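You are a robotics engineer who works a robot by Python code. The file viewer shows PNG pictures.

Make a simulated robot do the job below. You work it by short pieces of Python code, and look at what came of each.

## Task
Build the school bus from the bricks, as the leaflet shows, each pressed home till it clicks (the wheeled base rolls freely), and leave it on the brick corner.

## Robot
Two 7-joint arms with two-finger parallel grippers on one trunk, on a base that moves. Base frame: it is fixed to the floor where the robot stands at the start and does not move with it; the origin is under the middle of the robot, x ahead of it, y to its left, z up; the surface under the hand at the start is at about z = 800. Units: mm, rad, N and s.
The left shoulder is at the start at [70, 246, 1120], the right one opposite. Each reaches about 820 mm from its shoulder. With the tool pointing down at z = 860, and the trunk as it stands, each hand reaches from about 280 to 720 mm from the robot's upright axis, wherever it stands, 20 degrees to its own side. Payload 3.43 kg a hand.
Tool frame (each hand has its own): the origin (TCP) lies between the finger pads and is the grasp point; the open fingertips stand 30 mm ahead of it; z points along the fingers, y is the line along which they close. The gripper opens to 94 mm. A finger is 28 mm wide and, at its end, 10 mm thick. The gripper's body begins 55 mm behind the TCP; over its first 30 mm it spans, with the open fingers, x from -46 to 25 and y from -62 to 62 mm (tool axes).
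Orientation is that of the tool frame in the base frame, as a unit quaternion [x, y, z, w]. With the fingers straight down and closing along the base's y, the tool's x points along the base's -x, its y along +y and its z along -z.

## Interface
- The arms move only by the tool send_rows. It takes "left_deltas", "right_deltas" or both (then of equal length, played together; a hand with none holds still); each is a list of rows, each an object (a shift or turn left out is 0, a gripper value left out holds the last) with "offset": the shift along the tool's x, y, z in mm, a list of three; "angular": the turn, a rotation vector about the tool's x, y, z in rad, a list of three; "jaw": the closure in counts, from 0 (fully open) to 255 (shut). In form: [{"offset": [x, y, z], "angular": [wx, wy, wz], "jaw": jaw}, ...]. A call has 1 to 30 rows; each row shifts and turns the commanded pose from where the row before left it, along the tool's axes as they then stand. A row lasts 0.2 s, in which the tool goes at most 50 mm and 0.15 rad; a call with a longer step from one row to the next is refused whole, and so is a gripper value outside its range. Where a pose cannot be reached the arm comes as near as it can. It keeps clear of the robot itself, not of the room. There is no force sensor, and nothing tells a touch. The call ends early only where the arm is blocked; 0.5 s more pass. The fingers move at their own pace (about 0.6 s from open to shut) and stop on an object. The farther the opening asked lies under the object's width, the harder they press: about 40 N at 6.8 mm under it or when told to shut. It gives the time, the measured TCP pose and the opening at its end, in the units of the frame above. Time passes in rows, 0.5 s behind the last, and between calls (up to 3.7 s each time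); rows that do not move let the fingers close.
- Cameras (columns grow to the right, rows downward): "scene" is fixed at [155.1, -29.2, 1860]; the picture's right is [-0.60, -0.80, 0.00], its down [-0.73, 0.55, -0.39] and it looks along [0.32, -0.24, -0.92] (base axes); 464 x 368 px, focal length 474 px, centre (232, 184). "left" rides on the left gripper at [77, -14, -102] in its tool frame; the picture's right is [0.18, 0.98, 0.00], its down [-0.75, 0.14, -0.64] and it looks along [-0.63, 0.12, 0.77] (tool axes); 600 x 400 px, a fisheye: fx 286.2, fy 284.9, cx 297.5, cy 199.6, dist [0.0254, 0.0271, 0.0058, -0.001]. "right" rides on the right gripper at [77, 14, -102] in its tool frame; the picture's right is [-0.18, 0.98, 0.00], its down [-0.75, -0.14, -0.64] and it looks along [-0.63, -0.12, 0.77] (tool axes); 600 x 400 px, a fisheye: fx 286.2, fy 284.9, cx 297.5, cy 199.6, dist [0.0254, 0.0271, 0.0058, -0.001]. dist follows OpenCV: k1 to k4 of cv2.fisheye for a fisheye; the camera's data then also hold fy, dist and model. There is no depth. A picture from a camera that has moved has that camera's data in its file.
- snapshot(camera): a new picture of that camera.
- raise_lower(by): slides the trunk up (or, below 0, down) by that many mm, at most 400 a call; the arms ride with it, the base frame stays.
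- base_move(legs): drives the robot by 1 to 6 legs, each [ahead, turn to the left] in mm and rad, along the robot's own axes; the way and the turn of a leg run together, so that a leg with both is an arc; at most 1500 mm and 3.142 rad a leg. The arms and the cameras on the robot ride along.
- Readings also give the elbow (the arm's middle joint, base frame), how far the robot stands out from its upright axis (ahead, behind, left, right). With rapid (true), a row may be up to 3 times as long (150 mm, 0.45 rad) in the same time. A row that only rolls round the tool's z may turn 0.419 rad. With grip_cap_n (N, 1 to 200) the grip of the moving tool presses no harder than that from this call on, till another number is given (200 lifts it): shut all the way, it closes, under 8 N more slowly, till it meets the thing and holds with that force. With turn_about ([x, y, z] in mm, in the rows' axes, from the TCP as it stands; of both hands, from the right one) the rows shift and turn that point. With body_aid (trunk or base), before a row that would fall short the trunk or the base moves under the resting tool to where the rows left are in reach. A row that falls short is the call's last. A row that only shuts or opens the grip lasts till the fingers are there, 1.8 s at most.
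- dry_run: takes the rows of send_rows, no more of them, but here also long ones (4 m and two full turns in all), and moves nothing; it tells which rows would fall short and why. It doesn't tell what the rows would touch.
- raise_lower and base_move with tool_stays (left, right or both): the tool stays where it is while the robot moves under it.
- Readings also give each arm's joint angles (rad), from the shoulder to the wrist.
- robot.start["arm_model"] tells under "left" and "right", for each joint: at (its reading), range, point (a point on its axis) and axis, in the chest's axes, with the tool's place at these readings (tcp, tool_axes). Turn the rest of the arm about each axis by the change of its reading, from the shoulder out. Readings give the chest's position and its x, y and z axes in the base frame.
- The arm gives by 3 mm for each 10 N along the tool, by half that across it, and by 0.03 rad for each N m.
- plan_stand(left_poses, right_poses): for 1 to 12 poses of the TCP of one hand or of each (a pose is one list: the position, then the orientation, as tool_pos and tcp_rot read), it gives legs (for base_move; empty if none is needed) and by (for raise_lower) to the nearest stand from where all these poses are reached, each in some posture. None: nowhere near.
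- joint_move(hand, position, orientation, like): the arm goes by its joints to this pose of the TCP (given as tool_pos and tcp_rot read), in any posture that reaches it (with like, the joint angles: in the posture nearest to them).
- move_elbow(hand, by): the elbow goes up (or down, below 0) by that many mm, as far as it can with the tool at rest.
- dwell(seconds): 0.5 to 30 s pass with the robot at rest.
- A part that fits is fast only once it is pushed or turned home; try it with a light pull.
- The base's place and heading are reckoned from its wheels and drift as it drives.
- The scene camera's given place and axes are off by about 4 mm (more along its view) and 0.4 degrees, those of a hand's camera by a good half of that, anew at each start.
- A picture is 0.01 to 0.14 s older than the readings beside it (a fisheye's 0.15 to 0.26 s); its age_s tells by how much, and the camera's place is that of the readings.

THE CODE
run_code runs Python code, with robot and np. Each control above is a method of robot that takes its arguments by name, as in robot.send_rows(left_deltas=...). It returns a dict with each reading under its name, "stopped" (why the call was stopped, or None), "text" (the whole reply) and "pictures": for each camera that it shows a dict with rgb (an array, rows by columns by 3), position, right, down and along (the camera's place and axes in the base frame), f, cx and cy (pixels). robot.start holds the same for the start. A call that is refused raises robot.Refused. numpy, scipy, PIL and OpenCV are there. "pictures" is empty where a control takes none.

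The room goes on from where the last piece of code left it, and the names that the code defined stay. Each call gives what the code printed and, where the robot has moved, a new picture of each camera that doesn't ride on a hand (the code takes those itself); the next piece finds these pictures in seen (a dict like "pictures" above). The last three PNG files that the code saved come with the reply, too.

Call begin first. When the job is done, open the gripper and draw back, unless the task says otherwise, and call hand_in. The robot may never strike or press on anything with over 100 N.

Request:
begin()

```text
The code runs in /workdir/runs/start0.
time_s: 0.0
left_tool_pos: [523.6, -59.8, 1100.8]
left_tcp_rot: [0.0, 1.0, 0.0, 0.0]
left_finger_gap: 94.1
left_joint angles: [2.395, -0.206, 0.77, 1.033, 0.147, -1.716, 1.293]
left_elbow: [276.1, 168.4, 1310.2]
right_tool_pos: [290.0, -421.5, 1110.7]
right_tcp_rot: [0.0, 1.0, 0.0, 0.0]
right_finger_gap: 94.0
right_joint angles: [1.604, 1.826, 2.155, 2.215, 0.108, -2.848, 1.77]
right_elbow: [20.7, -533.1, 1135.7]
trunk travel left (down, up): [-700.0, 140.0]
robot x, y, heading: [-0.0, -3.2, -0.001]
stands out: [578.0, 272.0, 310.0, 601.0]
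chest position: [-0.3, 0.3, 1119.6]
chest axes: [[1.0, 0.0, -0.0001], [0.0, 1.0, 0.0002], [0.0001, -0.0002, 1.0]]
at 0 s; pictures: scene
```

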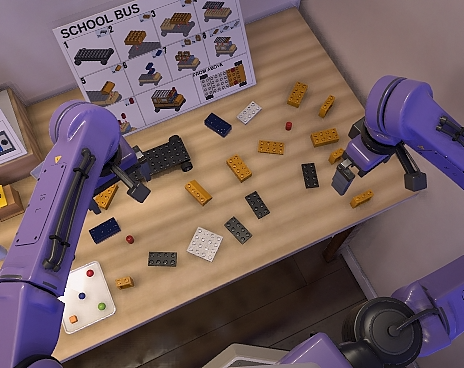

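```python
import numpy as np, cv2
from PIL import Image
def show(d, ind=0):
    for k,v in d.items():
        if k in ('pictures',): 
            print(' '*ind,k,{c:{kk:(vv if kk!='rgb' else vv.shape) for kk,vv in p.items()} for c,p in v.items()})
        elif isinstance(v,dict): print(' '*ind,k); show(v,ind+2)
        else: print(' '*ind,k,v)
show(robot.start)
l=robot.snapshot(camera='left'); r=robot.snapshot(camera='right')
show(l)
Image.fromarray(l['pictures']['left']['rgb']).save('l.png')
Image.fromarray(r['pictures']['right']['rgb']).save('r.png')
Image.fromarray(robot.start['pictures']['scene']['rgb']).resize((1392,1104),Image.LANCZOS).save('s.png')
```

```text
stopped None
 text time_s: 0.0
left_tool_pos: [523.6, -59.8, 1100.8]
left_tcp_rot: [0.0, 1.0, 0.0, 0.0]
left_finger_gap: 94.1
left_joint angles: [2.395, -0.206, 0.77, 1.033, 0.147, -1.716, 1.293]
left_elbow: [276.1, 168.4, 1310.2]
right_tool_pos: [290.0, -421.5, 1110.7]
right_tcp_rot: [0.0, 1.0, 0.0, 0.0]
right_finger_gap: 94.0
right_joint angles: [1.604, 1.826, 2.155, 2.215, 0.108, -2.848, 1.77]
right_elbow: [20.7, -533.1, 1135.7]
trunk travel left (down, up): [-700.0, 140.0]
robot x, y, heading: [-0.0, -3.2, -0.001]
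stands out: [578.0, 272.0, 310.0, 601.0]
chest position: [-0.3, 0.3, 1119.6]
chest axes: [[1.0, 0.0, -0.0001], [0.0, 1.0, 0.0002], [0.0001, -0.0002, 1.0]]
 time_s 0.0
 left_tool_pos [523.6, -59.8, 1100.8]
 left_tcp_rot [0.0, 1.0, 0.0, 0.0]
 left_finger_gap 94.1
 left_joint angles [2.395, -0.206, 0.77, 1.033, 0.147, -1.716, 1.293]
 left_elbow [276.1, 168.4, 1310.2]
 right_tool_pos [290.0, -421.5, 1110.7]
 right_tcp_rot [0.0, 1.0, 0.0, 0.0]
 right_finger_gap 94.0
 right_joint angles [1.604, 1.826, 2.155, 2.215, 0.108, -2.848, 1.77]
 right_elbow [20.7, -533.1, 1135.7]
 trunk travel left (down, up) [-700.0, 140.0]
 robot x, y, heading [-0.0, -3.2, -0.001]
 stands out [578.0, 272.0, 310.0, 601.0]
 chest position [-0.3, 0.3, 1119.6]
 chest axes [[1.0, 0.0, -0.0001], [0.0, 1.0, 0.0002], [0.0001, -0.0002, 1.0]]
 pictures {'scene': {'position': array([ 155.1,  -29.2, 1860. ]), 'right': array([-0.6015, -0.7988,  0.    ]), 'down': array([-0.7341,  0.5528, -0.3943]), 'along': array([ 0.315 , -0.2372, -0.919 ]), 'f': 473.9, 'cx': 232.0, 'cy': 184.0, 'age_s': 0.051, 'rgb': (368, 464, 3)}, 'right': {'position': array([ 214.3, -408.8, 1213. ]), 'right': array([0.1813, 0.9835, 0.0016]), 'down': array([ 0.7528, -0.1399,  0.6432]), 'along': array([ 0.6329, -0.1154, -0.7656]), 'f': 286.2, 'cx': 297.5, 'cy': 199.6, 'fy': 284.9, 'dist': array([ 0.0254,  0.0271,  0.0058, -0.001 ]), 'model': 'fisheye', 'age_s': 0.183, 'rgb': (400, 600, 3)}, 'left': {'position': array([ 446.9,  -72.7, 1202.7]), 'right': array([-1.836e-01,  9.830e-01, -8.000e-04]), 'down': array([0.7535, 0.1413, 0.6421]), 'along': array([ 0.6313,  0.1173, -0.7666]), 'f': 286.2, 'cx': 297.5, 'cy': 199.6, 'fy': 284.9, 'dist': array([ 0.0254,  0.0271,  0.0058, -0.001 ]), 'model': 'fisheye', 'age_s': 0.193, 'rgb': (400, 600, 3)}}
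 arm_model
   left
     at [2.39512, -0.2056, 0.76917, 1.03323, 0.14748, -1.71566, 1.29399]
     range [[-1.15192, 2.96706], [-0.40143, 2.56563], [-2.56563, 2.56563], [0.03491, 2.51327], [-2.86234, 2.86234], [-2.86234, 2.86234], [-3.00197, 3.00197]]
     point [[69.9, 177.3, 0.0], [69.9, 246.5, 0.0], [127.6, 228.8, 62.5], [275.1, 167.3, 190.6], [361.6, 98.7, 202.9], [523.2, -58.1, 171.0], [523.2, -58.2, 116.0]]
     axis [[0.0, -1.0, 0.0002], [-0.7342, 0.0002, 0.6789], [-0.6646, 0.2039, -0.7188], [0.6102, 0.7033, -0.3647], [-0.7107, 0.6894, 0.1403], [-0.8336, -0.2355, 0.4996], [-0.001, 0.0013, 1.0]]
     slides [False, False, False, False, False, False, False]
     tcp [523.4, -58.4, -19.0]
     tool_axes [[-1.0, 0.0007, -0.001], [0.0007, 1.0, -0.0013], [0.001, -0.0013, -1.0]]
   right
     at [1.60483, 1.82492, 2.15548, 2.21412, 0.10873, -2.84908, 1.77011]
     range [[-1.15192, 2.96706], [-0.40143, 2.56563], [-2.56563, 2.56563], [0.03491, 2.51327], [-2.86234, 2.86234], [-2.86234, 2.86234], [-3.00197, 3.00197]]
     point [[69.9, -176.8, 0.1], [69.9, -246.0, 0.1], [48.1, -330.1, -0.6], [20.5, -532.5, 14.9], [112.2, -515.0, 75.1], [289.8, -421.0, 181.7], [289.9, -421.0, 126.7]]
     axis [[0.0, -1.0, 0.0002], [0.0341, -0.0002, -0.9994], [-0.2512, -0.9679, -0.0083], [-0.5623, 0.1389, 0.8152], [0.7811, 0.413, 0.4684], [0.8491, 0.1717, -0.4995], [0.0008, -0.0002, -1.0]]
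     slides [False, False, False, False, False, False, False]
     tcp [290.0, -421.1, -8.3]
     tool_axes [[-1.0, -0.0004, -0.0008], [-0.0004, 1.0, -0.0002], [0.0008, -0.0002, -1.0]]
 stopped None
 text taken
 taken 
 pictures {'left': {'position': array([ 446.9,  -72.7, 1202.7]), 'right': array([-1.836e-01,  9.830e-01, -8.000e-04]), 'down': array([0.7535, 0.1413, 0.6421]), 'along': array([ 0.6313,  0.1173, -0.7666]), 'f': 286.2, 'cx': 297.5, 'cy': 199.6, 'fy': 284.9, 'dist': array([ 0.0254,  0.0271,  0.0058, -0.001 ]), 'model': 'fisheye', 'age_s': 0.193, 'rgb': (400, 600, 3)}}
at 0 s; pictures: l.png, r.png, s.png
```

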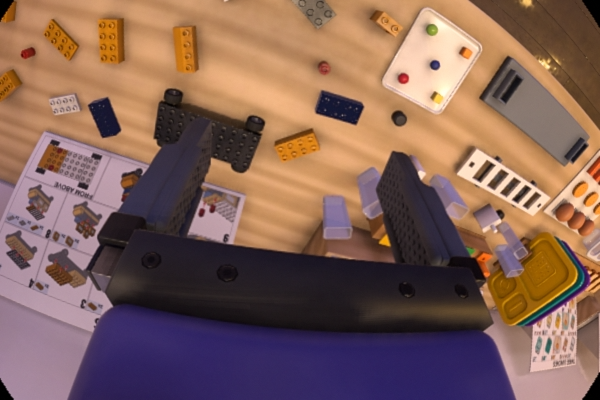

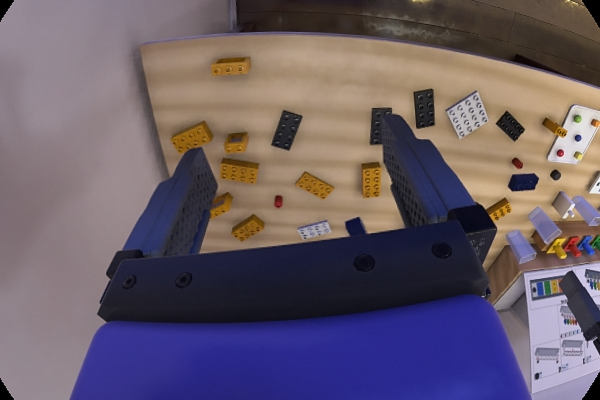

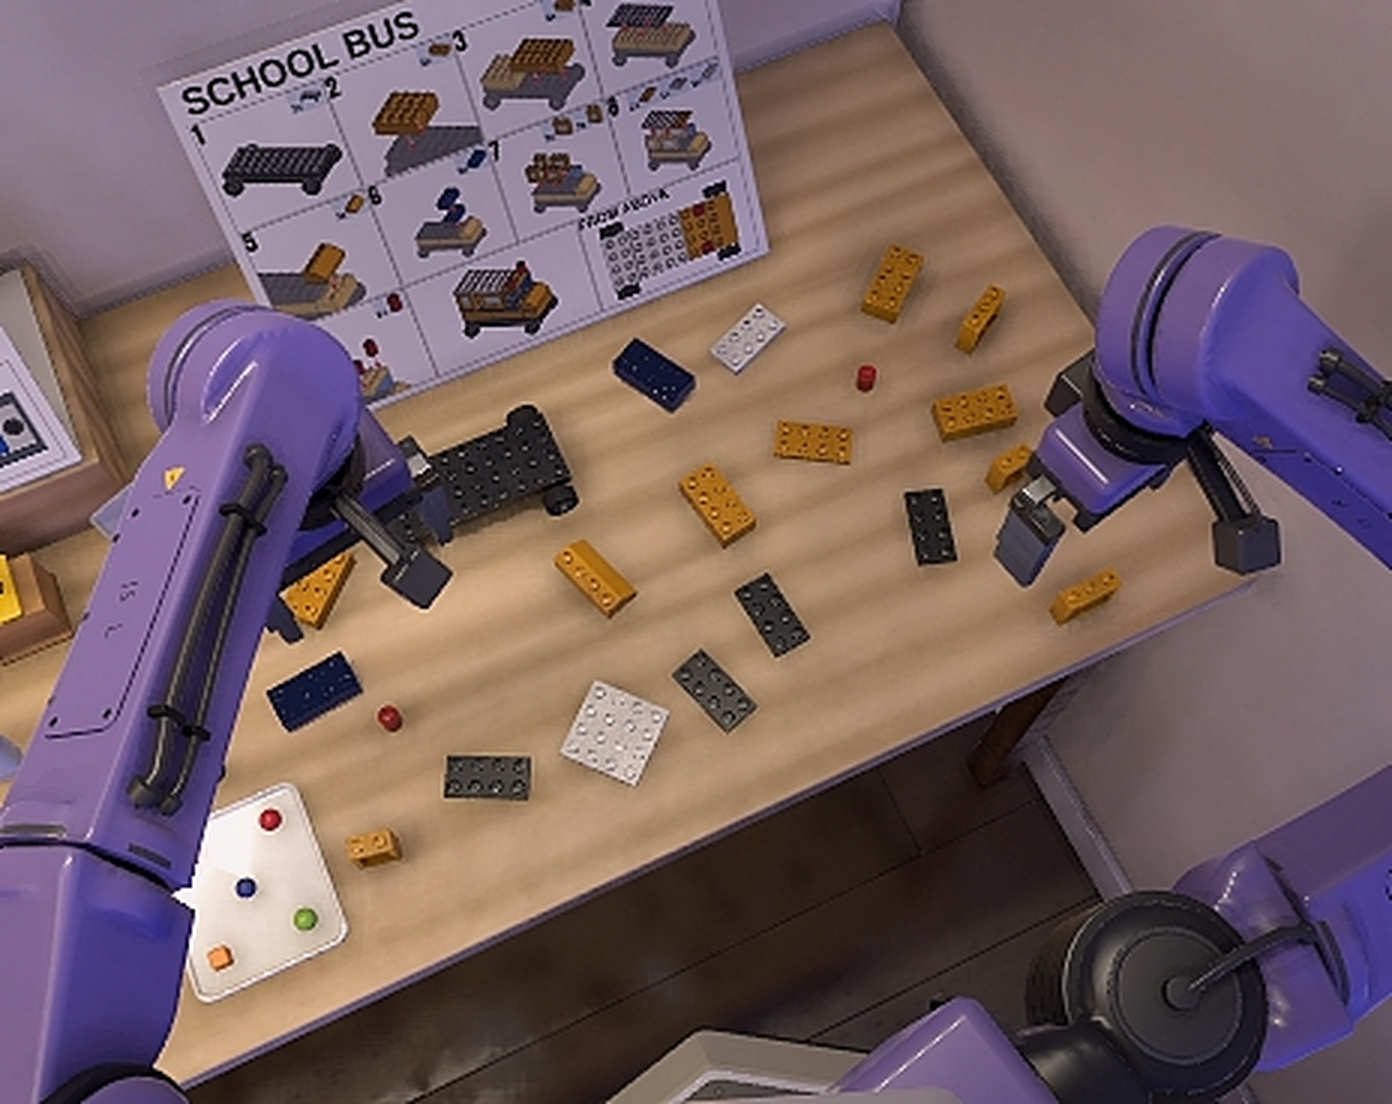

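```python
from scipy.spatial.transform import Rotation as Rot
import pickle, os
def ray(p,u,v):
    if p.get('model')=='fisheye':
        x=(u-p['cx'])/p['f']; y=(v-p['cy'])/p['fy']
        td=np.hypot(x,y); th=td; k=p['dist']
        for i in range(20):
            t2=th*th
            f=th*(1+k[0]*t2+k[1]*t2**2+k[2]*t2**3+k[3]*t2**4)-td
            df=1+3*k[0]*t2+5*k[1]*t2**2+7*k[2]*t2**3+9*k[3]*t2**4
            th-=f/df
        s=np.sin(th)/td if td>1e-9 else 1
        d=np.array([x*s,y*s,np.cos(th)])
    else:
        d=np.array([(u-p['cx'])/p['f'],(v-p['cy'])/p['f'],1.0])
    w=d[0]*p['right']+d[1]*p['down']+d[2]*p['along']
    return w/np.linalg.norm(w)
def onz(p,u,v,z=800):
    d=ray(p,u,v); t=(z-p['position'][2])/d[2]
    return p['position']+t*d
def proj(p,P):
    P=np.asarray(P,float); q=P-p['position']
    x=q@p['right']; y=q@p['down']; z=q@p['along']
    if p.get('model')=='fisheye':
        r=np.hypot(x,y); th=np.arctan2(r,z); k=p['dist']; t2=th*th
        td=th*(1+k[0]*t2+k[1]*t2**2+k[2]*t2**3+k[3]*t2**4)
        s=td/np.maximum(r,1e-9)
        return np.stack([p['cx']+p['f']*x*s,p['cy']+p['fy']*y*s],-1)
    return np.stack([p['cx']+p['f']*x/z,p['cy']+p['f']*y/z],-1)
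S0=robot.start['pictures']['scene']
for n,(u,v) in dict(front1=(190,1090),front2=(1250,580),backR=(890,25),backL=(80,320),leafBL=(375,408),leafBR=(770,255),base=(480,480),w44=(615,733),yfar=(1085,595),y1=(893,283),ywin=(372,848)).items():
    print(n,onz(S0,u/3,v/3).round())
```

```text
front1 [404. 225. 800.]
front2 [ 231. -644.  800.]
backR [ 848. -785.  800.]
backL [1018.   -6.  800.]
leafBL [ 788. -165.  800.]
leafBR [ 709. -529.  800.]
base [ 678. -199.  800.]
w44 [ 435. -162.  800.]
yfar [ 301. -529.  800.]
y1 [ 620. -597.  800.]
ywin [472.  34. 800.]
at 0 s; pictures: none, as the robot has not moved
```

```python
def Rm(q): return Rot.from_quat(q).as_matrix()
DOWN=Rm([0,1,0,0])
def Rz(a): return Rot.from_euler('z',a,degrees=True).as_matrix()
def Ry(a): return Rot.from_euler('y',a,degrees=True).as_matrix()
def Rx(a): return Rot.from_euler('x',a,degrees=True).as_matrix()
def ori(yaw,pitch=0,roll=0):
    # yaw about base z; pitch>0 tips the fingers forward (away from the camera side)
    return Rz(yaw)@Ry(-pitch)@Rx(roll)@DOWN
ST=dict(robot.start)
def upd(r):
    global ST
    for k,v in r.items():
        if k!='pictures': ST[k]=v
    if r.get('stopped'): print('STOPPED:',r['stopped'])
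    return r
def pose(h): return np.array(ST[h+'_tool_pos'],float),Rm(ST[h+'_tcp_rot'])
def mkrows(p0,R0,p1,R1,step=40,astep=0.13,nmin=1):
    p1=np.array(p1,float)
    rv=Rot.from_matrix(R0.T@R1).as_rotvec()
    n=int(max(nmin,np.ceil(np.linalg.norm(p1-p0)/step),np.ceil(np.linalg.norm(rv)/astep)))
    rows=[];R=R0.copy();d=(p1-p0)/n;dR=Rot.from_rotvec(rv/n).as_matrix()
    for i in range(n):
        rows.append({'offset':[float(x) for x in R.T@d],'angular':[float(x) for x in rv/n]})
        R=R@dR
    return rows
def dry(h,p1,R1):
    p0,R0=pose(h)
    rows=mkrows(p0,R0,p1,R1)
    r=robot.dry_run(**{h+'_deltas':rows[:30]})
    return r['text']
# leaflet corners
BR=onz(S0,770/3,255/3); BLp=onz(S0,375/3,408/3)
e=(BLp-BR)/np.linalg.norm(BLp-BR); nrm=np.array([e[1],-e[0],0]); print(e,nrm,np.degrees(np.arctan2(nrm[1],nrm[0])))
for W in (400,420,440):
    BL=BR+W*e; d=ray(S0,160/3,88/3); t=((BL-S0['position'])@e)/(d@e); TL=S0['position']+t*d
    print(W,BL.round(),proj(S0,BL)*3,TL.round(),np.linalg.norm(TL-BL),np.degrees(np.arctan2((TL-BL)@nrm,TL[2]-800)))
print(dry('left',[620,-220,1060],ori(-12,35)))
print(dry('right',[580,-420,1060],ori(-12,35)))
```

```text
[0.21373727 0.97689118 0.        ] [ 0.97689118 -0.21373727  0.        ] -12.341456403526172
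400 [ 794. -138.  800.] [343.7824618  420.12806237] [ 601.  -96. 1409.] 640.4912175440428 -18.009544422184646
420 [ 799. -118.  800.] [321.24358008 428.85928454] [ 894. -139. 1112.] 327.25703993425043 17.439161201644822
440 [803. -99. 800.] [298.58064614 437.63856267] [1188. -183.  815.] 394.4749653389777 87.77435804822076
left hand would fall short: row 4, 5 (row 4: the arm would meet the robot's body; short by 19.0 mm and 0.052 rad; no clear posture reaches the last pose from here; it does with the base 200.0 mm ahead and 0.0 to the left; it does with the tool turned by [-0.105, -0.506, 0.0] rad about the base axes; with body_aid the robot looks for a place from which the rows are in reach)
every row is in reach
at 0 s; pictures: scene
```

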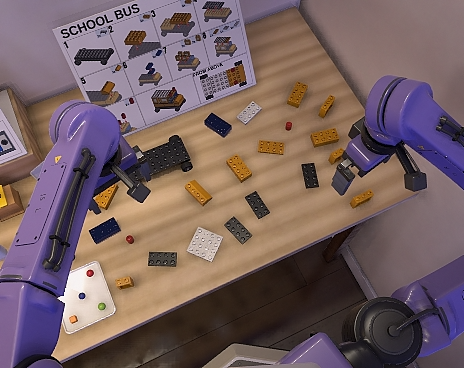

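```python
def send(h,rows,**kw):
    r=None
    for i in range(0,len(rows),30):
        r=upd(robot.send_rows(**{h+'_deltas':rows[i:i+30]},**kw))
        if r.get('stopped'): break
    return r
def err(h,p1,R1):
    p,R=pose(h)
    return (p-np.array(p1)).round(1),np.degrees(Rot.from_matrix(R@R1.T).as_rotvec()).round(2)
def goto(h,p1,R1=None,step=40,astep=0.13,jaw=None,check=True,verbose=True,**kw):
    p0,R0=pose(h)
    if R1 is None: R1=R0
    rows=mkrows(p0,R0,p1,R1,step,astep)
    if jaw is not None: rows[0]['jaw']=int(jaw)
    if check:
        t=robot.dry_run(**{h+'_deltas':rows[:30]})['text']
        if 'every row is in reach' not in t:
            print('DRY:',t); raise RuntimeError('not in reach')
    r=send(h,rows,**kw)
    if verbose: print(h,'at',ST[h+'_tool_pos'],'err',*err(h,p1,R1),'gap',ST[h+'_finger_gap'],'t',ST['time_s'])
    return r
PICS={}
def snap(c,name=None):
    p=robot.snapshot(camera=c)['pictures'][c]
    if c!='scene': p['tp'],p['tR']=pose(c); p['gap']=ST[c+'_finger_gap']
    p['cam']=c
    if name: PICS[name]=p
    return p
def save(p,fn,scale=2,rot=True,crop=None):
    a=p['rgb'] if isinstance(p,dict) else p
    if crop: a=a[crop[1]:crop[3],crop[0]:crop[2]]
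    a=cv2.resize(a,None,fx=scale,fy=scale,interpolation=cv2.INTER_CUBIC)
    if rot: a=a[::-1,::-1]
    Image.fromarray(np.ascontiguousarray(a)).save(fn)
r=goto('left',[450,200,1100],DOWN)
print(r['text']); print(r['pictures'].keys())
goto('right',[450,-380,1100],ori(-12,10))
goto('right',[660,-320,1030],ori(-12,38))
p=snap('right','leaf0'); save(p,'a.png')
```

```text
left at [451.9, 196.5, 1098.4] err [ 1.9 -3.5 -1.6] [-0.11  0.    0.  ] gap 94.1 t 2.0
time_s: 2.0
left_tool_pos: [451.9, 196.5, 1098.4]
left_tcp_rot: [0.0, 1.0, -0.001, 0.0]
left_finger_gap: 94.1
left_joint angles: [2.845, 0.483, 0.492, 1.871, -0.148, -1.508, 1.033]
left_elbow: [172.9, 369.2, 1361.6]
right_tool_pos: [290.1, -421.7, 1110.5]
right_tcp_rot: [0.0, 1.0, 0.0, 0.0]
right_finger_gap: 94.0
right_joint angles: [1.604, 1.826, 2.157, 2.213, 0.11, -2.85, 1.772]
right_elbow: [20.7, -533.1, 1135.7]
left joints allow a turn about the tool's z of: [5.236, -2.269]
trunk travel left (down, up): [-700.0, 140.0]
robot x, y, heading: [-0.0, -3.2, -0.001]
stands out: [511.0, 272.0, 443.0, 602.0]
chest position: [-0.1, 0.1, 1119.4]
chest axes: [[1.0, 0.0, -0.0003], [0.0, 1.0, 0.0005], [0.0003, -0.0005, 1.0]]
dict_keys([])
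right at [451.3, -377.9, 1101.8] err [1.3 2.1 1.8] [-0.22  0.22  0.22] gap 94.0 t 3.7
right at [659.3, -320.2, 1031.5] err [-0.7 -0.2  1.5] [ 0.3  -0.07 -0.16] gap 94.0 t 5.5
at 6 s; pictures: scene, a.png
```

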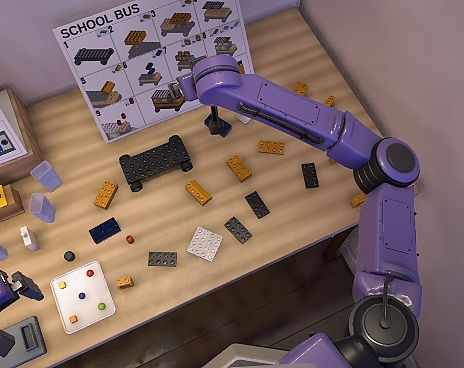

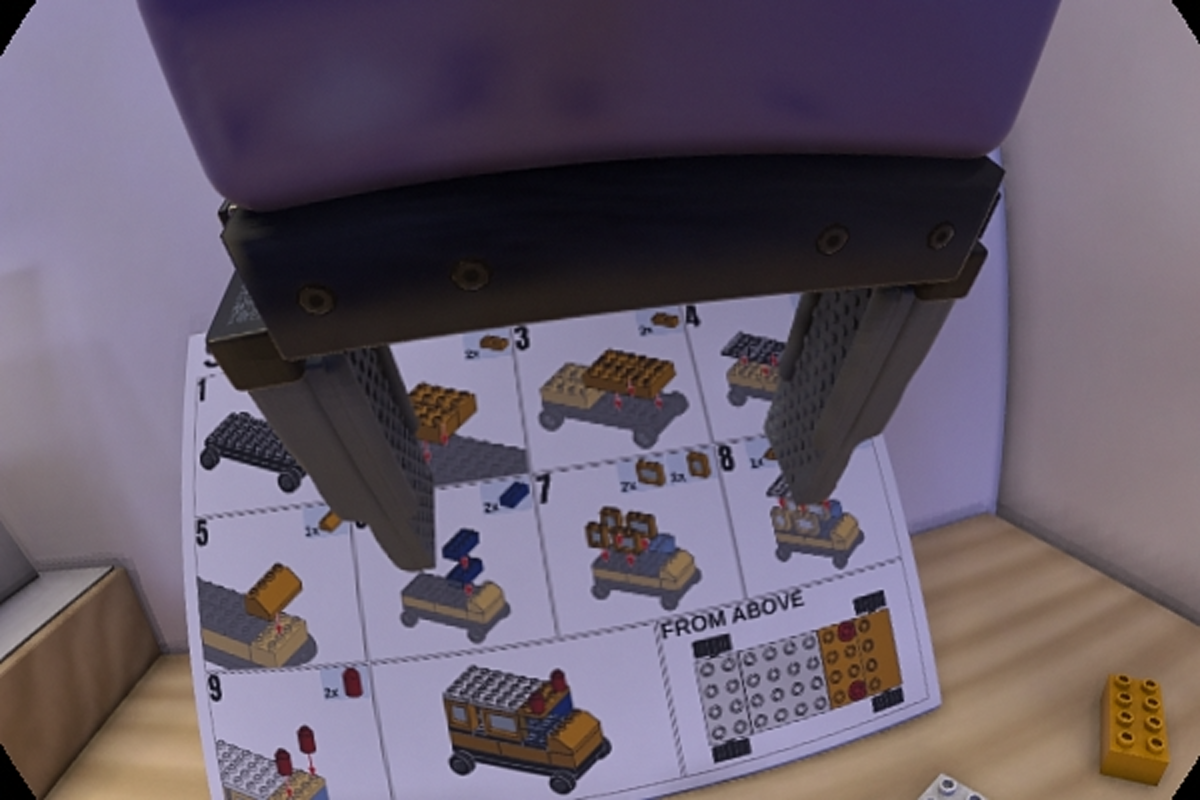

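```python
def tri(obs):
    A=np.zeros((3,3));b=np.zeros(3)
    for p,u,v in obs:
        d=ray(p,u,v);M=np.eye(3)-np.outer(d,d);A+=M;b+=M@p['position']
    X=np.linalg.solve(A,b)
    return X,[ (proj(p,X)-np.array([u,v])).round(1) for p,u,v in obs]
def ur(u,v,s=2): return 599.5-(u+0.5)/s+0.0, 399.5-(v+0.5)/s+0.0
L0=PICS['leaf0']
print(tri([(S0,770/3,255/3),(L0,*ur(942,705))]))
print(tri([(S0,160/3,88/3),(L0,*ur(190,335))]))
print(tri([(S0,606/3,311/3),(L0,*ur(685,775))]))
print(tri([(S0,494/3,152/3),(L0,*ur(543,489))]))
save(seen['scene'],'s.png',3,False)
print(L0['position'])
```

```text
(array([ 707.57827784, -531.3419156 ,  794.08012079]), [array([0.9, 1.1]), array([2.2, 2.1])])
(array([ 933.07580759, -141.96881125, 1070.1999284 ]), [array([-0.8,  1.7]), array([-2.4,  1.8])])
(array([ 762.6157722 , -382.45833325,  775.18283269]), [array([-1. ,  0.8]), array([-2.5,  1.4])])
(array([ 838.0429504 , -342.20723507,  950.69456948]), [array([-0.4,  0.3]), array([-0.9,  0.5])])
[ 542.9 -281.1 1062.8]
at 6 s; pictures: s.png
```

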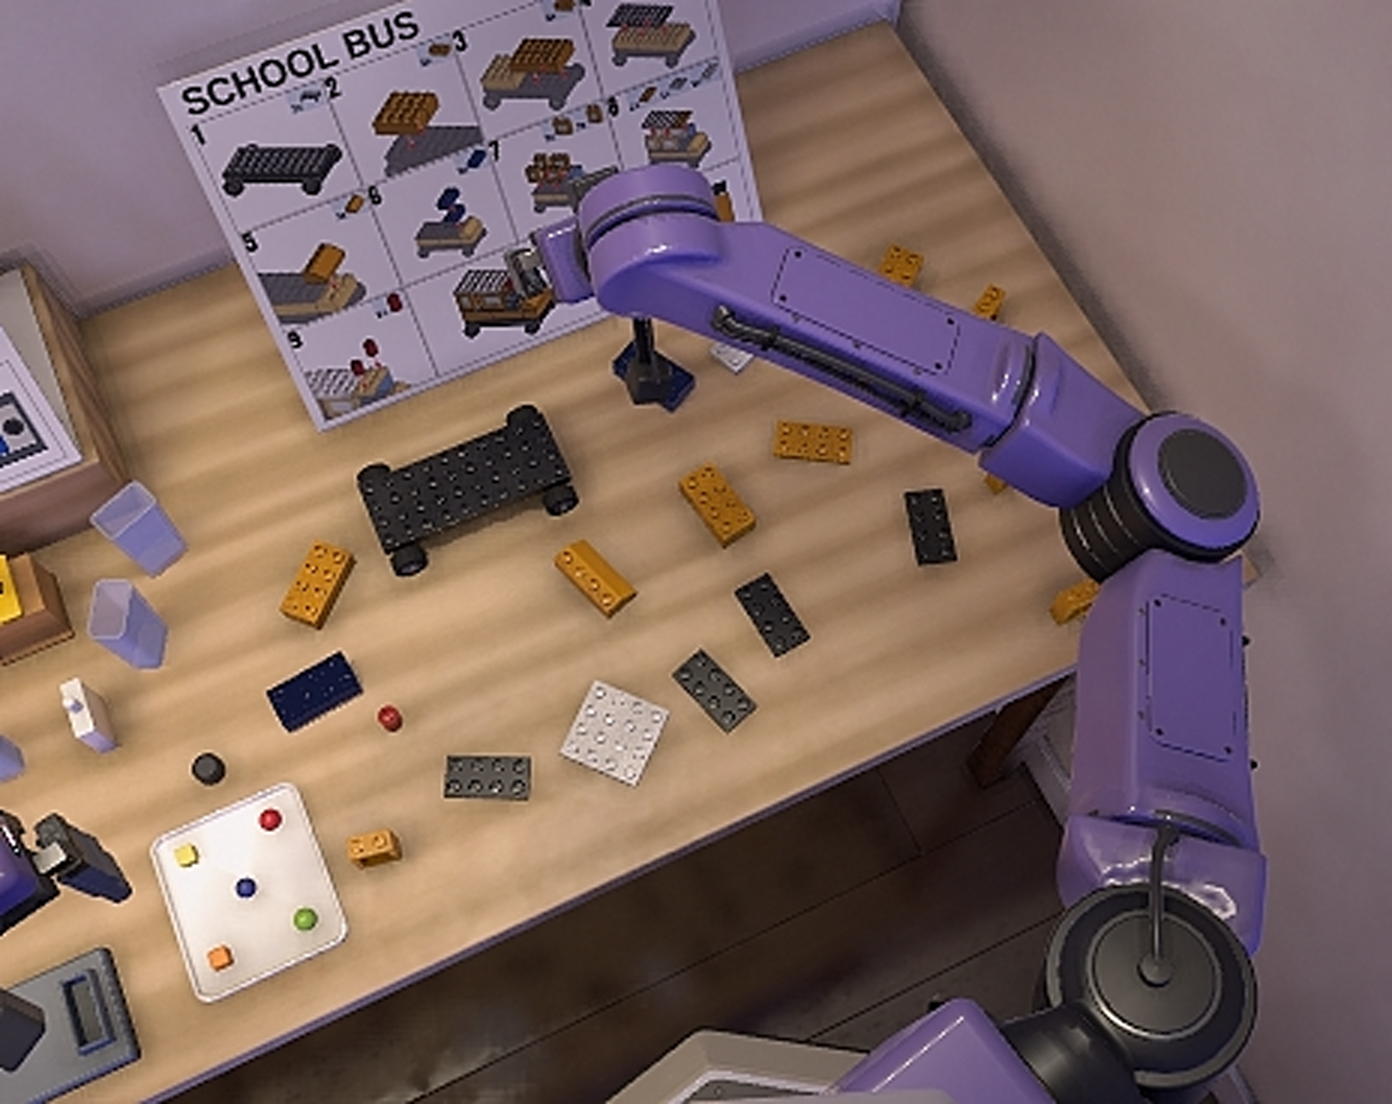

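```python
CAMOFF={'right':np.array([77,14,-102.]),'left':np.array([77,-14,-102.])}
LB=np.array([799,-117,800.]); lex=-e; lean=np.radians(21); ley=nrm*np.sin(lean)+np.array([0,0,np.cos(lean)]); lnz=np.cross(lex,ley)
print(lnz)
def leafpose(a,b,dist=200,pitch=48,yaw=-12):
    T=LB+a*lex+b*ley; R=ori(yaw,pitch); d=R@np.array([-0.37,-0.08,0.93]); d/=np.linalg.norm(d)
    cam=T-dist*d; tcp=cam-R@CAMOFF['right']
    cl=min((tcp+R@np.array(q)-LB)@lnz for q in [(-14,57,30),(-14,-57,30),(14,57,30),(14,-57,30),(-46,62,-55),(-46,-62,-55)])
    return tcp,R,cl
def rect(p,a0,a1,b0,b1,s=6):
    A,B=np.meshgrid(np.arange(a0,a1,1/s),np.arange(b1,b0,-1/s))
    P=LB+A[...,None]*lex+B[...,None]*ley
    uv=proj(p,P).astype(np.float32)
    return cv2.remap(p['rgb'],uv[...,0],uv[...,1],cv2.INTER_LANCZOS4)
for i,(a,b) in enumerate([(160,235),(260,235),(360,235)]):
    t,R,cl=leafpose(a,b,215); print(t.round(),cl)
    goto('right',t,R)
    p=snap('right',f'lf{i+2}'); save(p,f'p{i}.png',3,crop=(130,0,470,260))
```

```text
[-0.91200648  0.19954093  0.35836795]
[ 776. -273. 1083.] 58.15622557735006
right at [775.2, -274.6, 1083.5] err [-0.5 -1.7  0.8] [ 0.01 -0.08 -0.18] gap 94.0 t 7.0
[ 754. -371. 1083.] 58.15622557735014
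right at [755.1, -371.0, 1081.1] err [ 0.8 -0.4 -1.6] [-0.08 -0.17  0.28] gap 94.0 t 8.1
[ 733. -468. 1083.] 58.15622557735003
right at [733.1, -466.7, 1082.4] err [ 0.2  1.6 -0.3] [ 0.1   0.28 -0.29] gap 94.0 t 9.4
at 9 s; pictures: scene, p0.png, p1.png, p2.png
```

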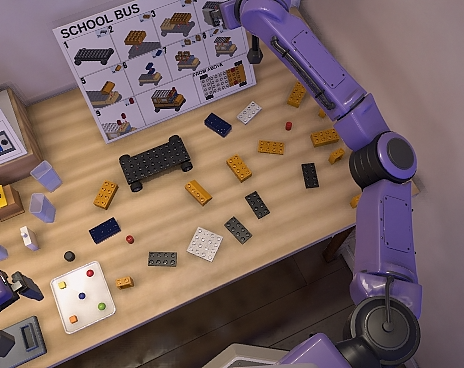

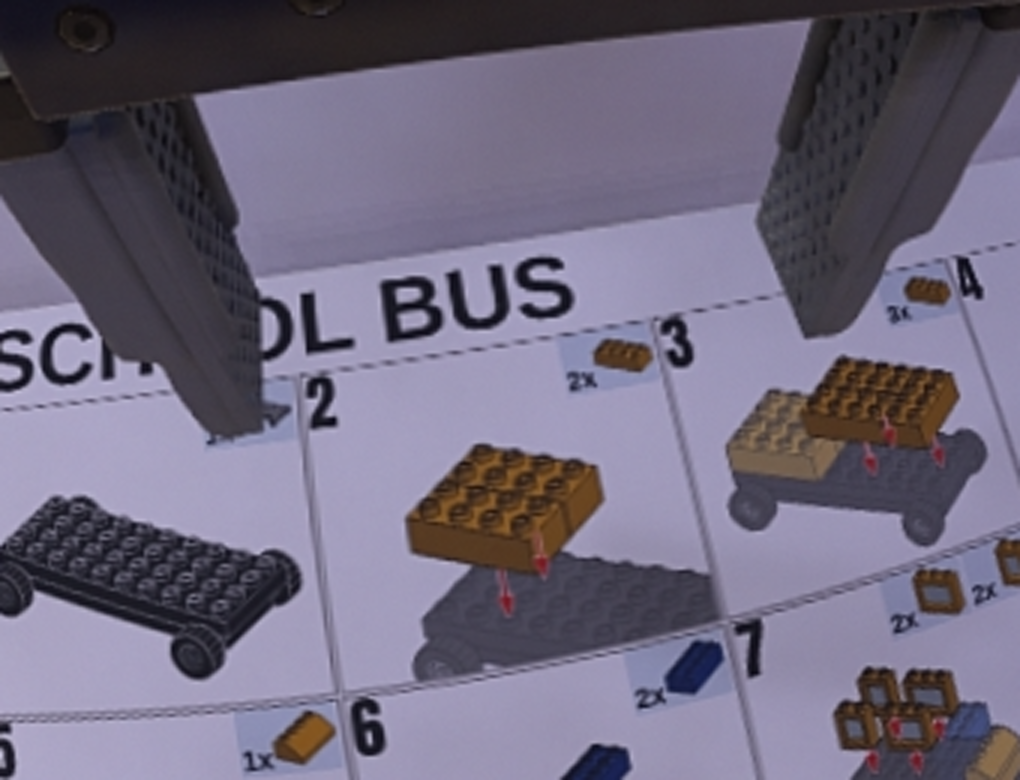

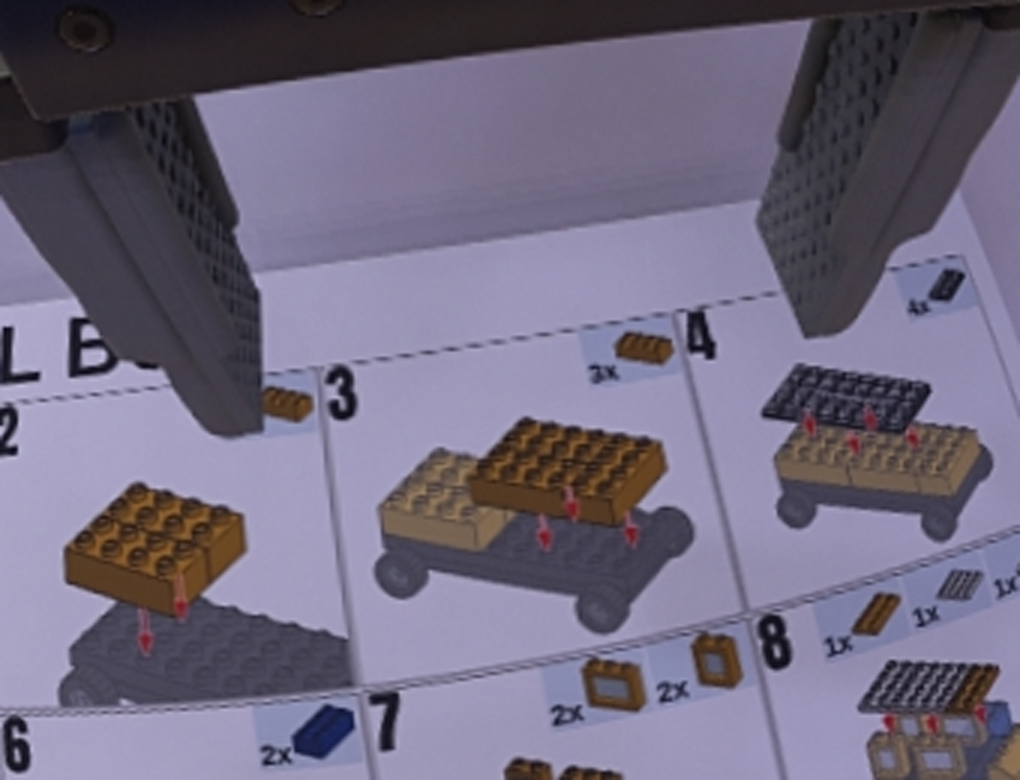

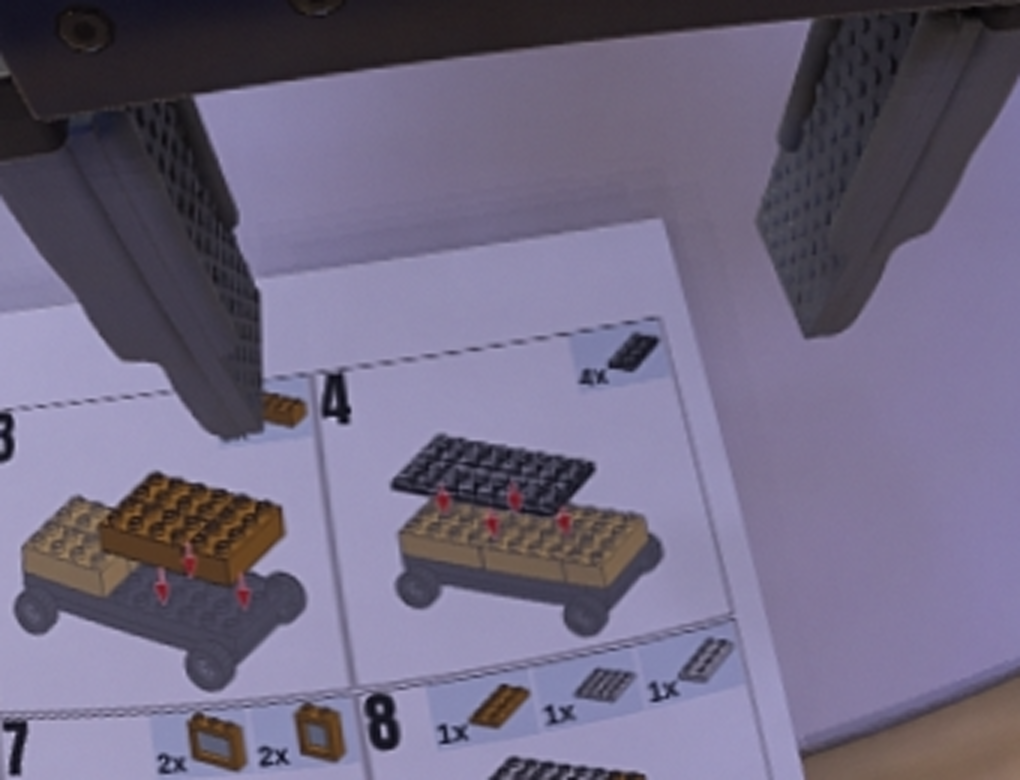

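```python
def uc(x,y): return 469.5-(x+0.5)/3, 259.5-(y+0.5)/3
a,b,c=PICS['lf2'],PICS['lf3'],PICS['lf4']
pts=[tri([(a,*uc(657,318)),(b,*uc(320,368))]),tri([(a,*uc(950,260)),(b,*uc(677,312)),(c,*uc(315,374))]),tri([(a,*uc(725,620)),(b,*uc(362,692)),(L0,*ur(535,473))]),tri([(b,*uc(748,612)),(c,*uc(355,692)),(L0,*ur(714,443))])]
for X,r_ in pts: print(X.round(1),r_,[(X-LB)@v for v in (lex,ley,lnz)])
```

```text
[ 870.8 -347.4 1037.5] [array([-0.2, -1.4]), array([0.1, 1.4])] [np.float64(209.76599610451078), np.float64(264.4881466823316), np.float64(-26.324746922567172)]
[ 843.5 -442.2 1038.8] [array([-1.2, -0.9]), array([2.1, 0.5]), array([-0.9,  0.6])] [np.float64(308.18820191486435), np.float64(263.3950000759949), np.float64(-19.92312464149188)]
[ 827.4 -337.   962.8] [array([-1.1, -0.7]), array([2.6, 2.5]), array([-1.1, -1.2])] [np.float64(208.86474756131068), np.float64(178.75380263543377), np.float64(-11.48660251592895)]
[ 800.1 -431.6  966.7] [array([ 1.9, -0.9]), array([0.4, 1. ]), array([-1.6, -0. ])] [np.float64(307.12056875701916), np.float64(180.14886847304095), np.float64(-4.073515105077149)]
at 9 s; pictures: none, as the robot has not moved
```

```python
lean=np.radians(26); ley=nrm*np.sin(lean)+np.array([0,0,np.cos(lean)]); lnz=np.cross(lex,ley)
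def enh(a):
    a=a.astype(np.float32); w=np.percentile(a.reshape(-1,3),80,axis=0); a=np.clip(a/w,0,1)**0.75*255
    return a.astype(np.uint8)
def panel(name,a,b,fn,dist=182,pitch=42,hw=55,hh=48,s=9):
    t,R,cl=leafpose(a,b-5,dist,pitch); print(t.round(),round(cl))
    assert cl>18
    goto('right',t,R)
    p=snap('right',name); Image.fromarray(enh(rect(p,a-hw,a+hw,b-hh,b+hh,s))).save(fn)
panel('P4',358,222,'p0.png'); panel('P8',358,137,'p1.png'); panel('P7',260,137,'p2.png')
```

```text
[ 779. -479. 1051.] 25
right at [776.3, -479.9, 1052.0] err [-2.9 -1.1  0.8] [-0.04 -0.19  0.19] gap 94.0 t 10.4
[ 743. -471.  975.] 25
right at [743.3, -470.3, 975.7] err [0.5 0.6 0.9] [-0.05 -0.08 -0.07] gap 94.0 t 11.5
[ 764. -375.  975.] 25
right at [766.5, -377.3, 971.8] err [ 2.8 -2.2 -3. ] [ 0.    0.02 -0.18] gap 94.0 t 12.6
at 13 s; pictures: scene, p0.png, p1.png, p2.png
```

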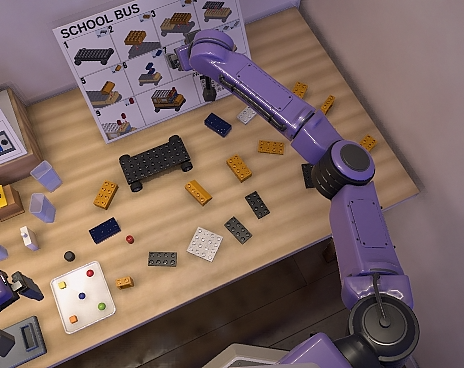

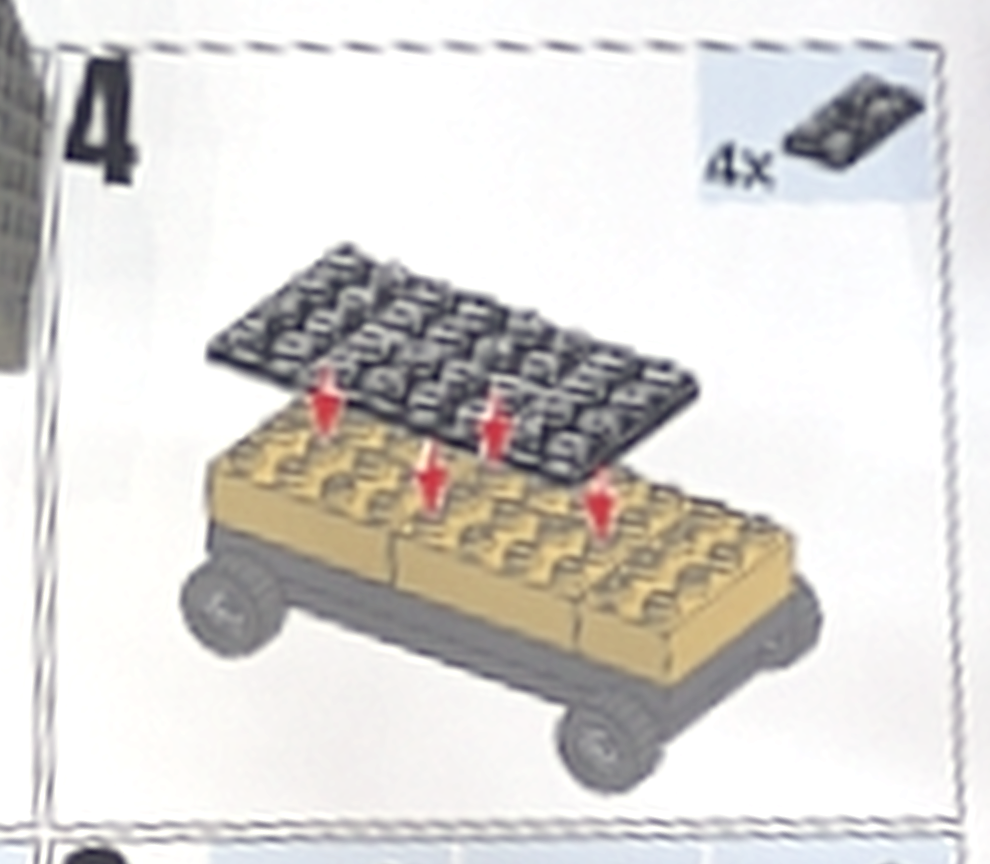

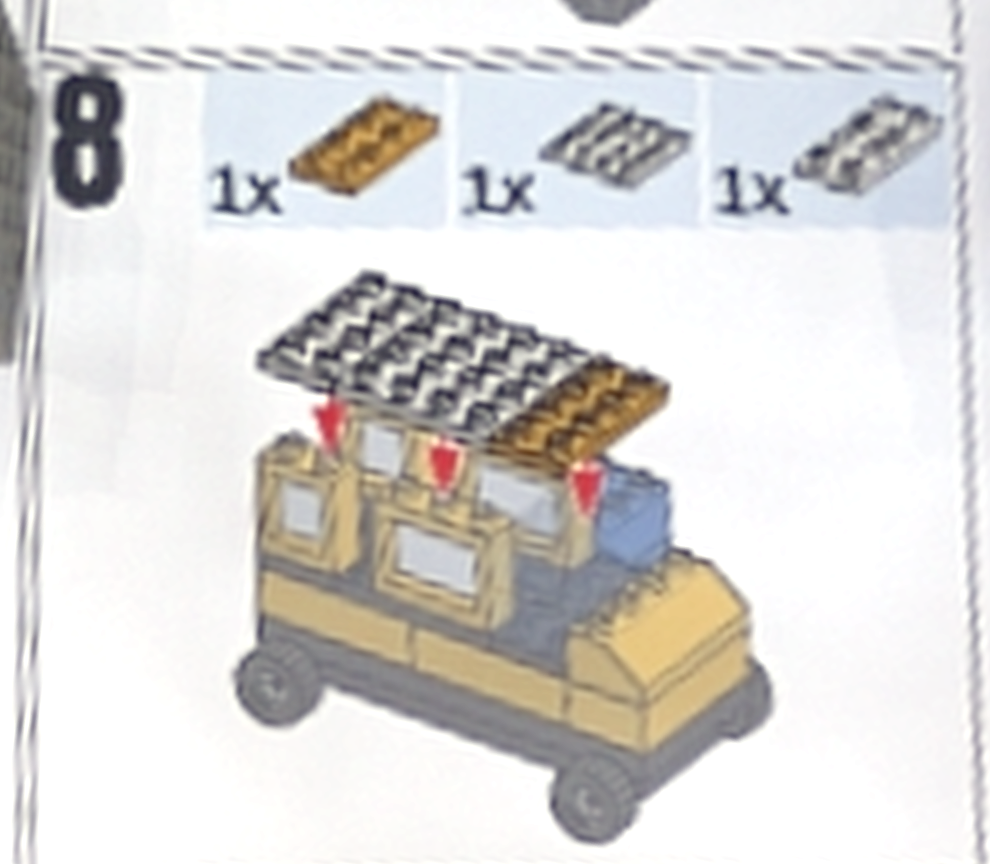

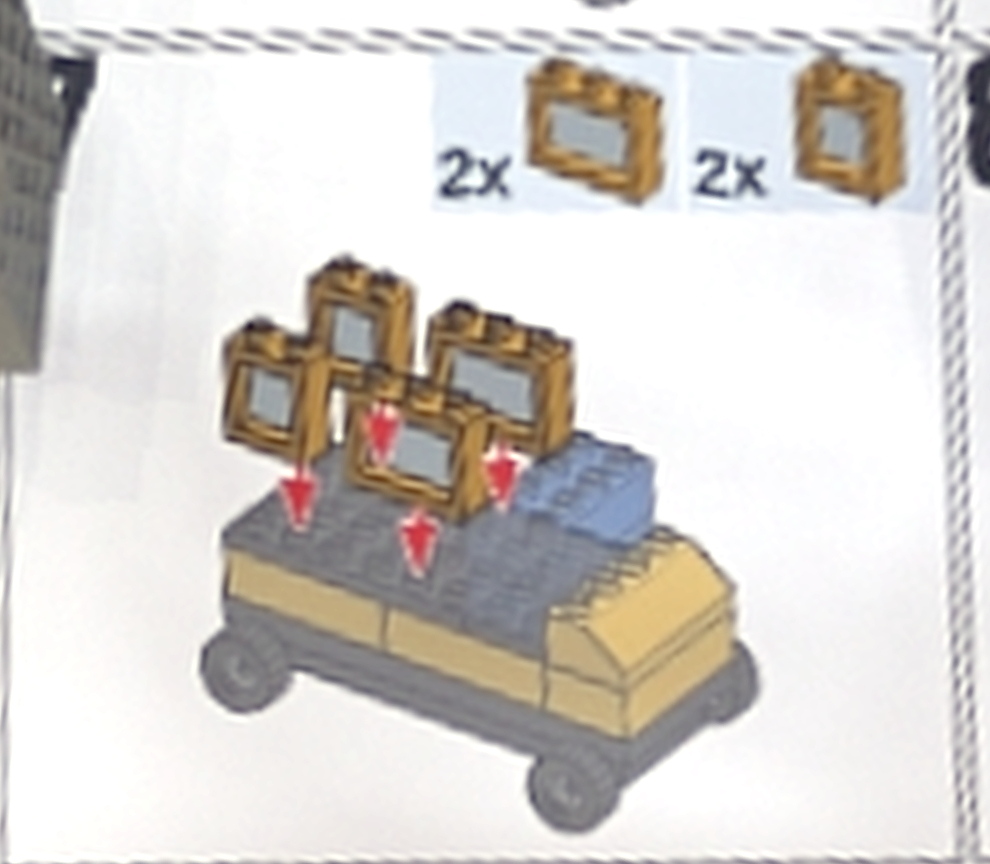

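```python
print(ST['right_elbow'])
panel('P6',160,137,'p0.png')
panel('PF',185,55,'p1.png',dist=190,pitch=38,hw=60)
panel('PA',335,55,'p2.png',dist=190,pitch=38,hw=75,s=7)
print(ST['right_elbow'])
```

```text
[313.2, -401.6, 1076.1]
[ 785. -277.  975.] 25
right at [784.3, -275.9, 975.8] err [-0.8  1.6  1. ] [-0.13 -0.03  0.16] gap 94.0 t 13.9
[ 742. -293.  908.] 30
right at [741.2, -293.7, 907.9] err [-0.7 -0.7  0.4] [ 0.15 -0.01  0.28] gap 94.0 t 15.3
[ 710. -440.  908.] 30
right at [710.3, -442.1, 906.7] err [ 0.4 -2.6 -0.8] [ 0.11 -0.05  0.02] gap 94.0 t 16.7
[260.4, -461.8, 1057.0]
at 17 s; pictures: scene, p0.png, p1.png, p2.png
```

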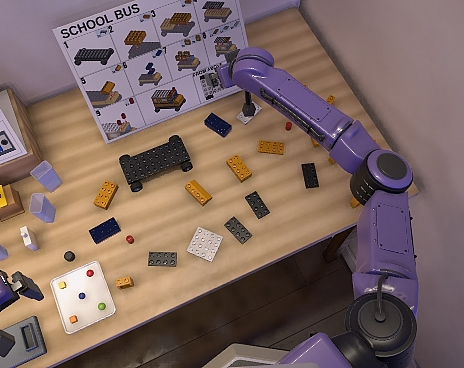

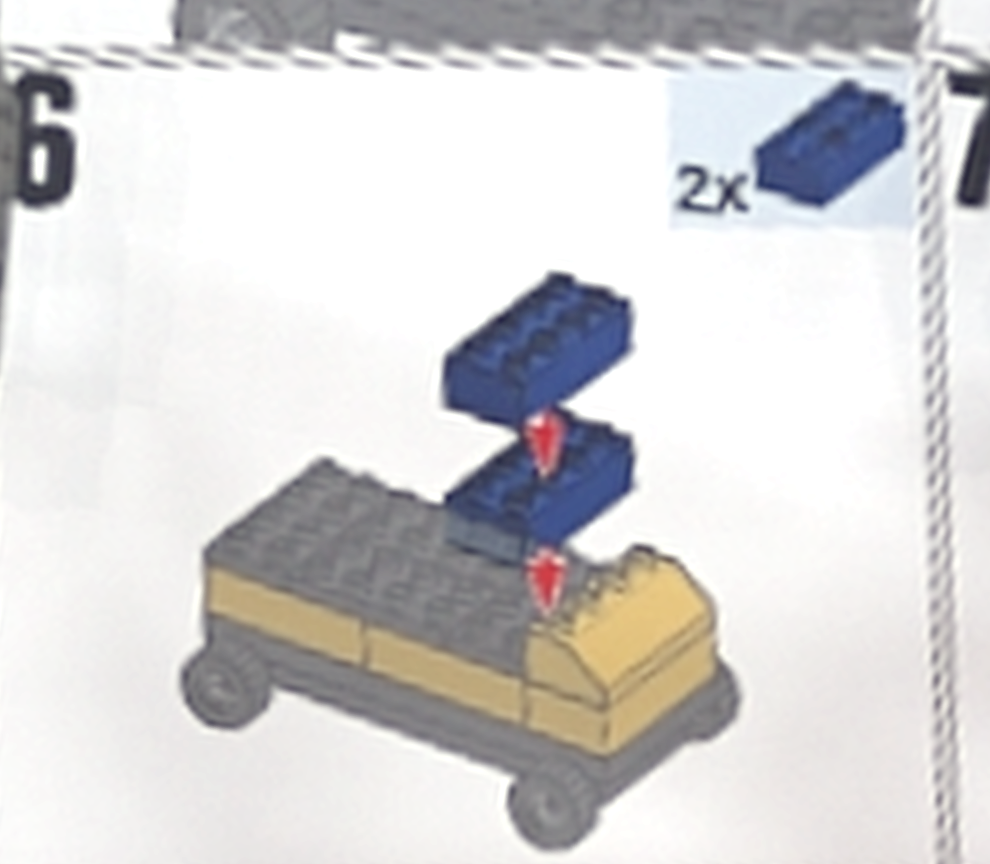

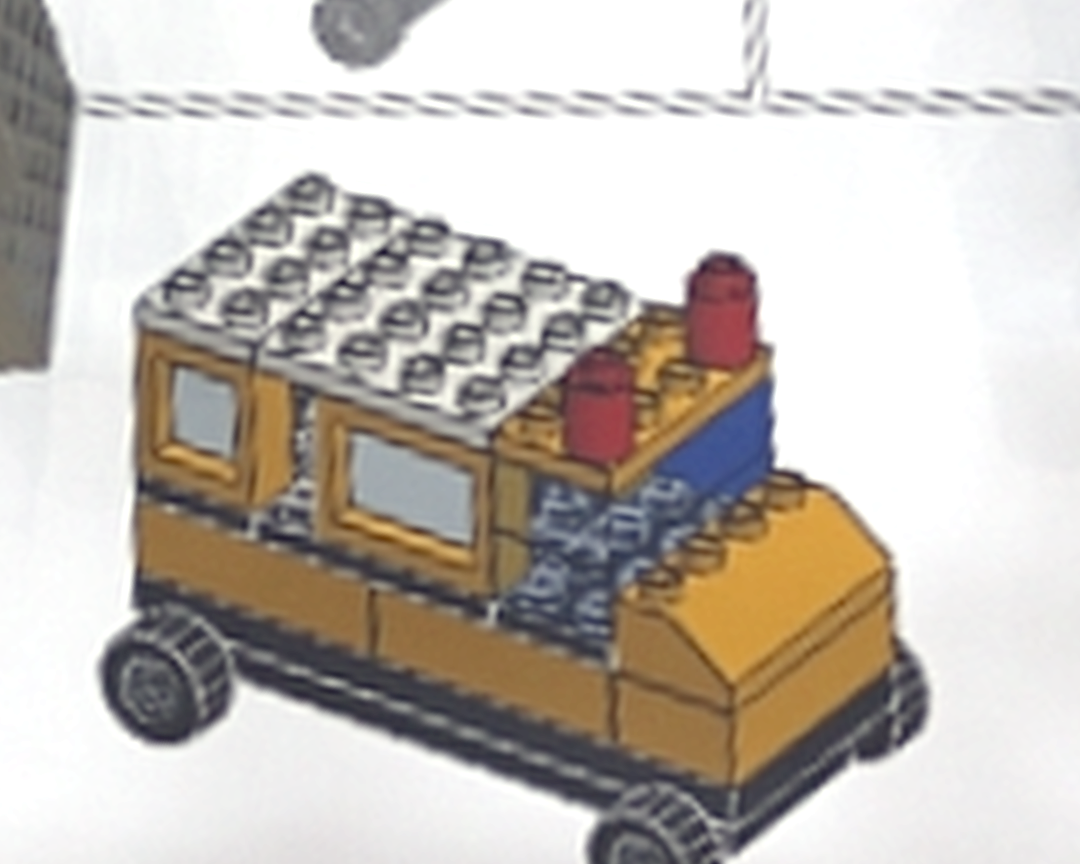

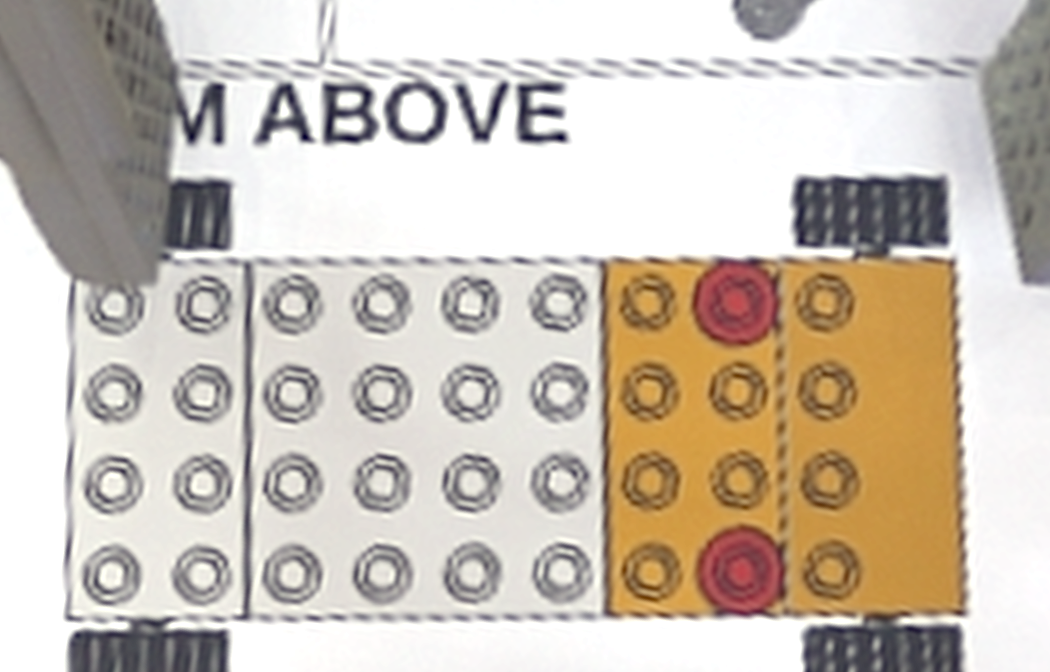

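```python
import time; print(os.cpu_count())
for n,(u,v) in dict(wallfloor1=(1040,775),wallfloor2=(1120,890)).items():
    X=onz(S0,u/3,v/3,0); print(n,X.round(),X@e)
goto('right',[640,-400,980],ori(-12,20))
goto('right',[660,-200,930],ori(-12,0))
p=snap('right','b0'); save(p,'p0.png')
print(ST['text'])
R=p['tR']; print(R.T@(p['position']-p['tp']), R.T@p['right'],R.T@p['down'],R.T@p['along'])
```

```text
2
wallfloor1 [ 258. -681.    0.] -610.1970555504283
wallfloor2 [  84. -661.    0.] -627.8496487958922
right at [641.8, -397.7, 980.0] err [1.8 2.3 0. ] [-0.27  0.1  -0.29] gap 94.0 t 17.9
right at [657.8, -197.6, 931.0] err [-2.2  2.4  1. ] [ 0.1  -0.13  0.07] gap 94.0 t 19.7
time_s: 19.7
left_tool_pos: [451.8, 198.1, 1098.8]
left_tcp_rot: [0.0, 1.0, 0.0, 0.0]
left_finger_gap: 94.1
left_joint angles: [2.841, 0.494, 0.504, 1.862, -0.15, -1.529, 1.049]
left_elbow: [169.9, 369.8, 1357.9]
right_tool_pos: [657.8, -197.6, 931.0]
right_tcp_rot: [0.104, 0.995, 0.001, 0.001]
right_finger_gap: 94.0
right_joint angles: [1.445, 0.379, 1.868, 0.892, -1.115, -2.079, 1.395]
right_elbow: [346.4, -325.8, 1088.7]
right joints allow a turn about the tool's z of: [1.745, -4.363]
trunk travel left (down, up): [-700.0, 140.0]
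robot x, y, heading: [-0.0, -3.2, -0.001]
stands out: [714.0, 272.0, 446.0, 401.0]
chest position: [-0.7, -0.4, 1115.9]
chest axes: [[1.0, 0.0, 0.0001], [0.0, 1.0, 0.0003], [-0.0001, -0.0003, 1.0]]
[  76.01594985   13.04497319 -102.30710651] [-0.18549888  0.98269638  0.00238844] [-0.75382298 -0.14082014 -0.64166965] [-0.63032707 -0.12083361  0.76695999]
at 20 s; pictures: scene, p0.png
```

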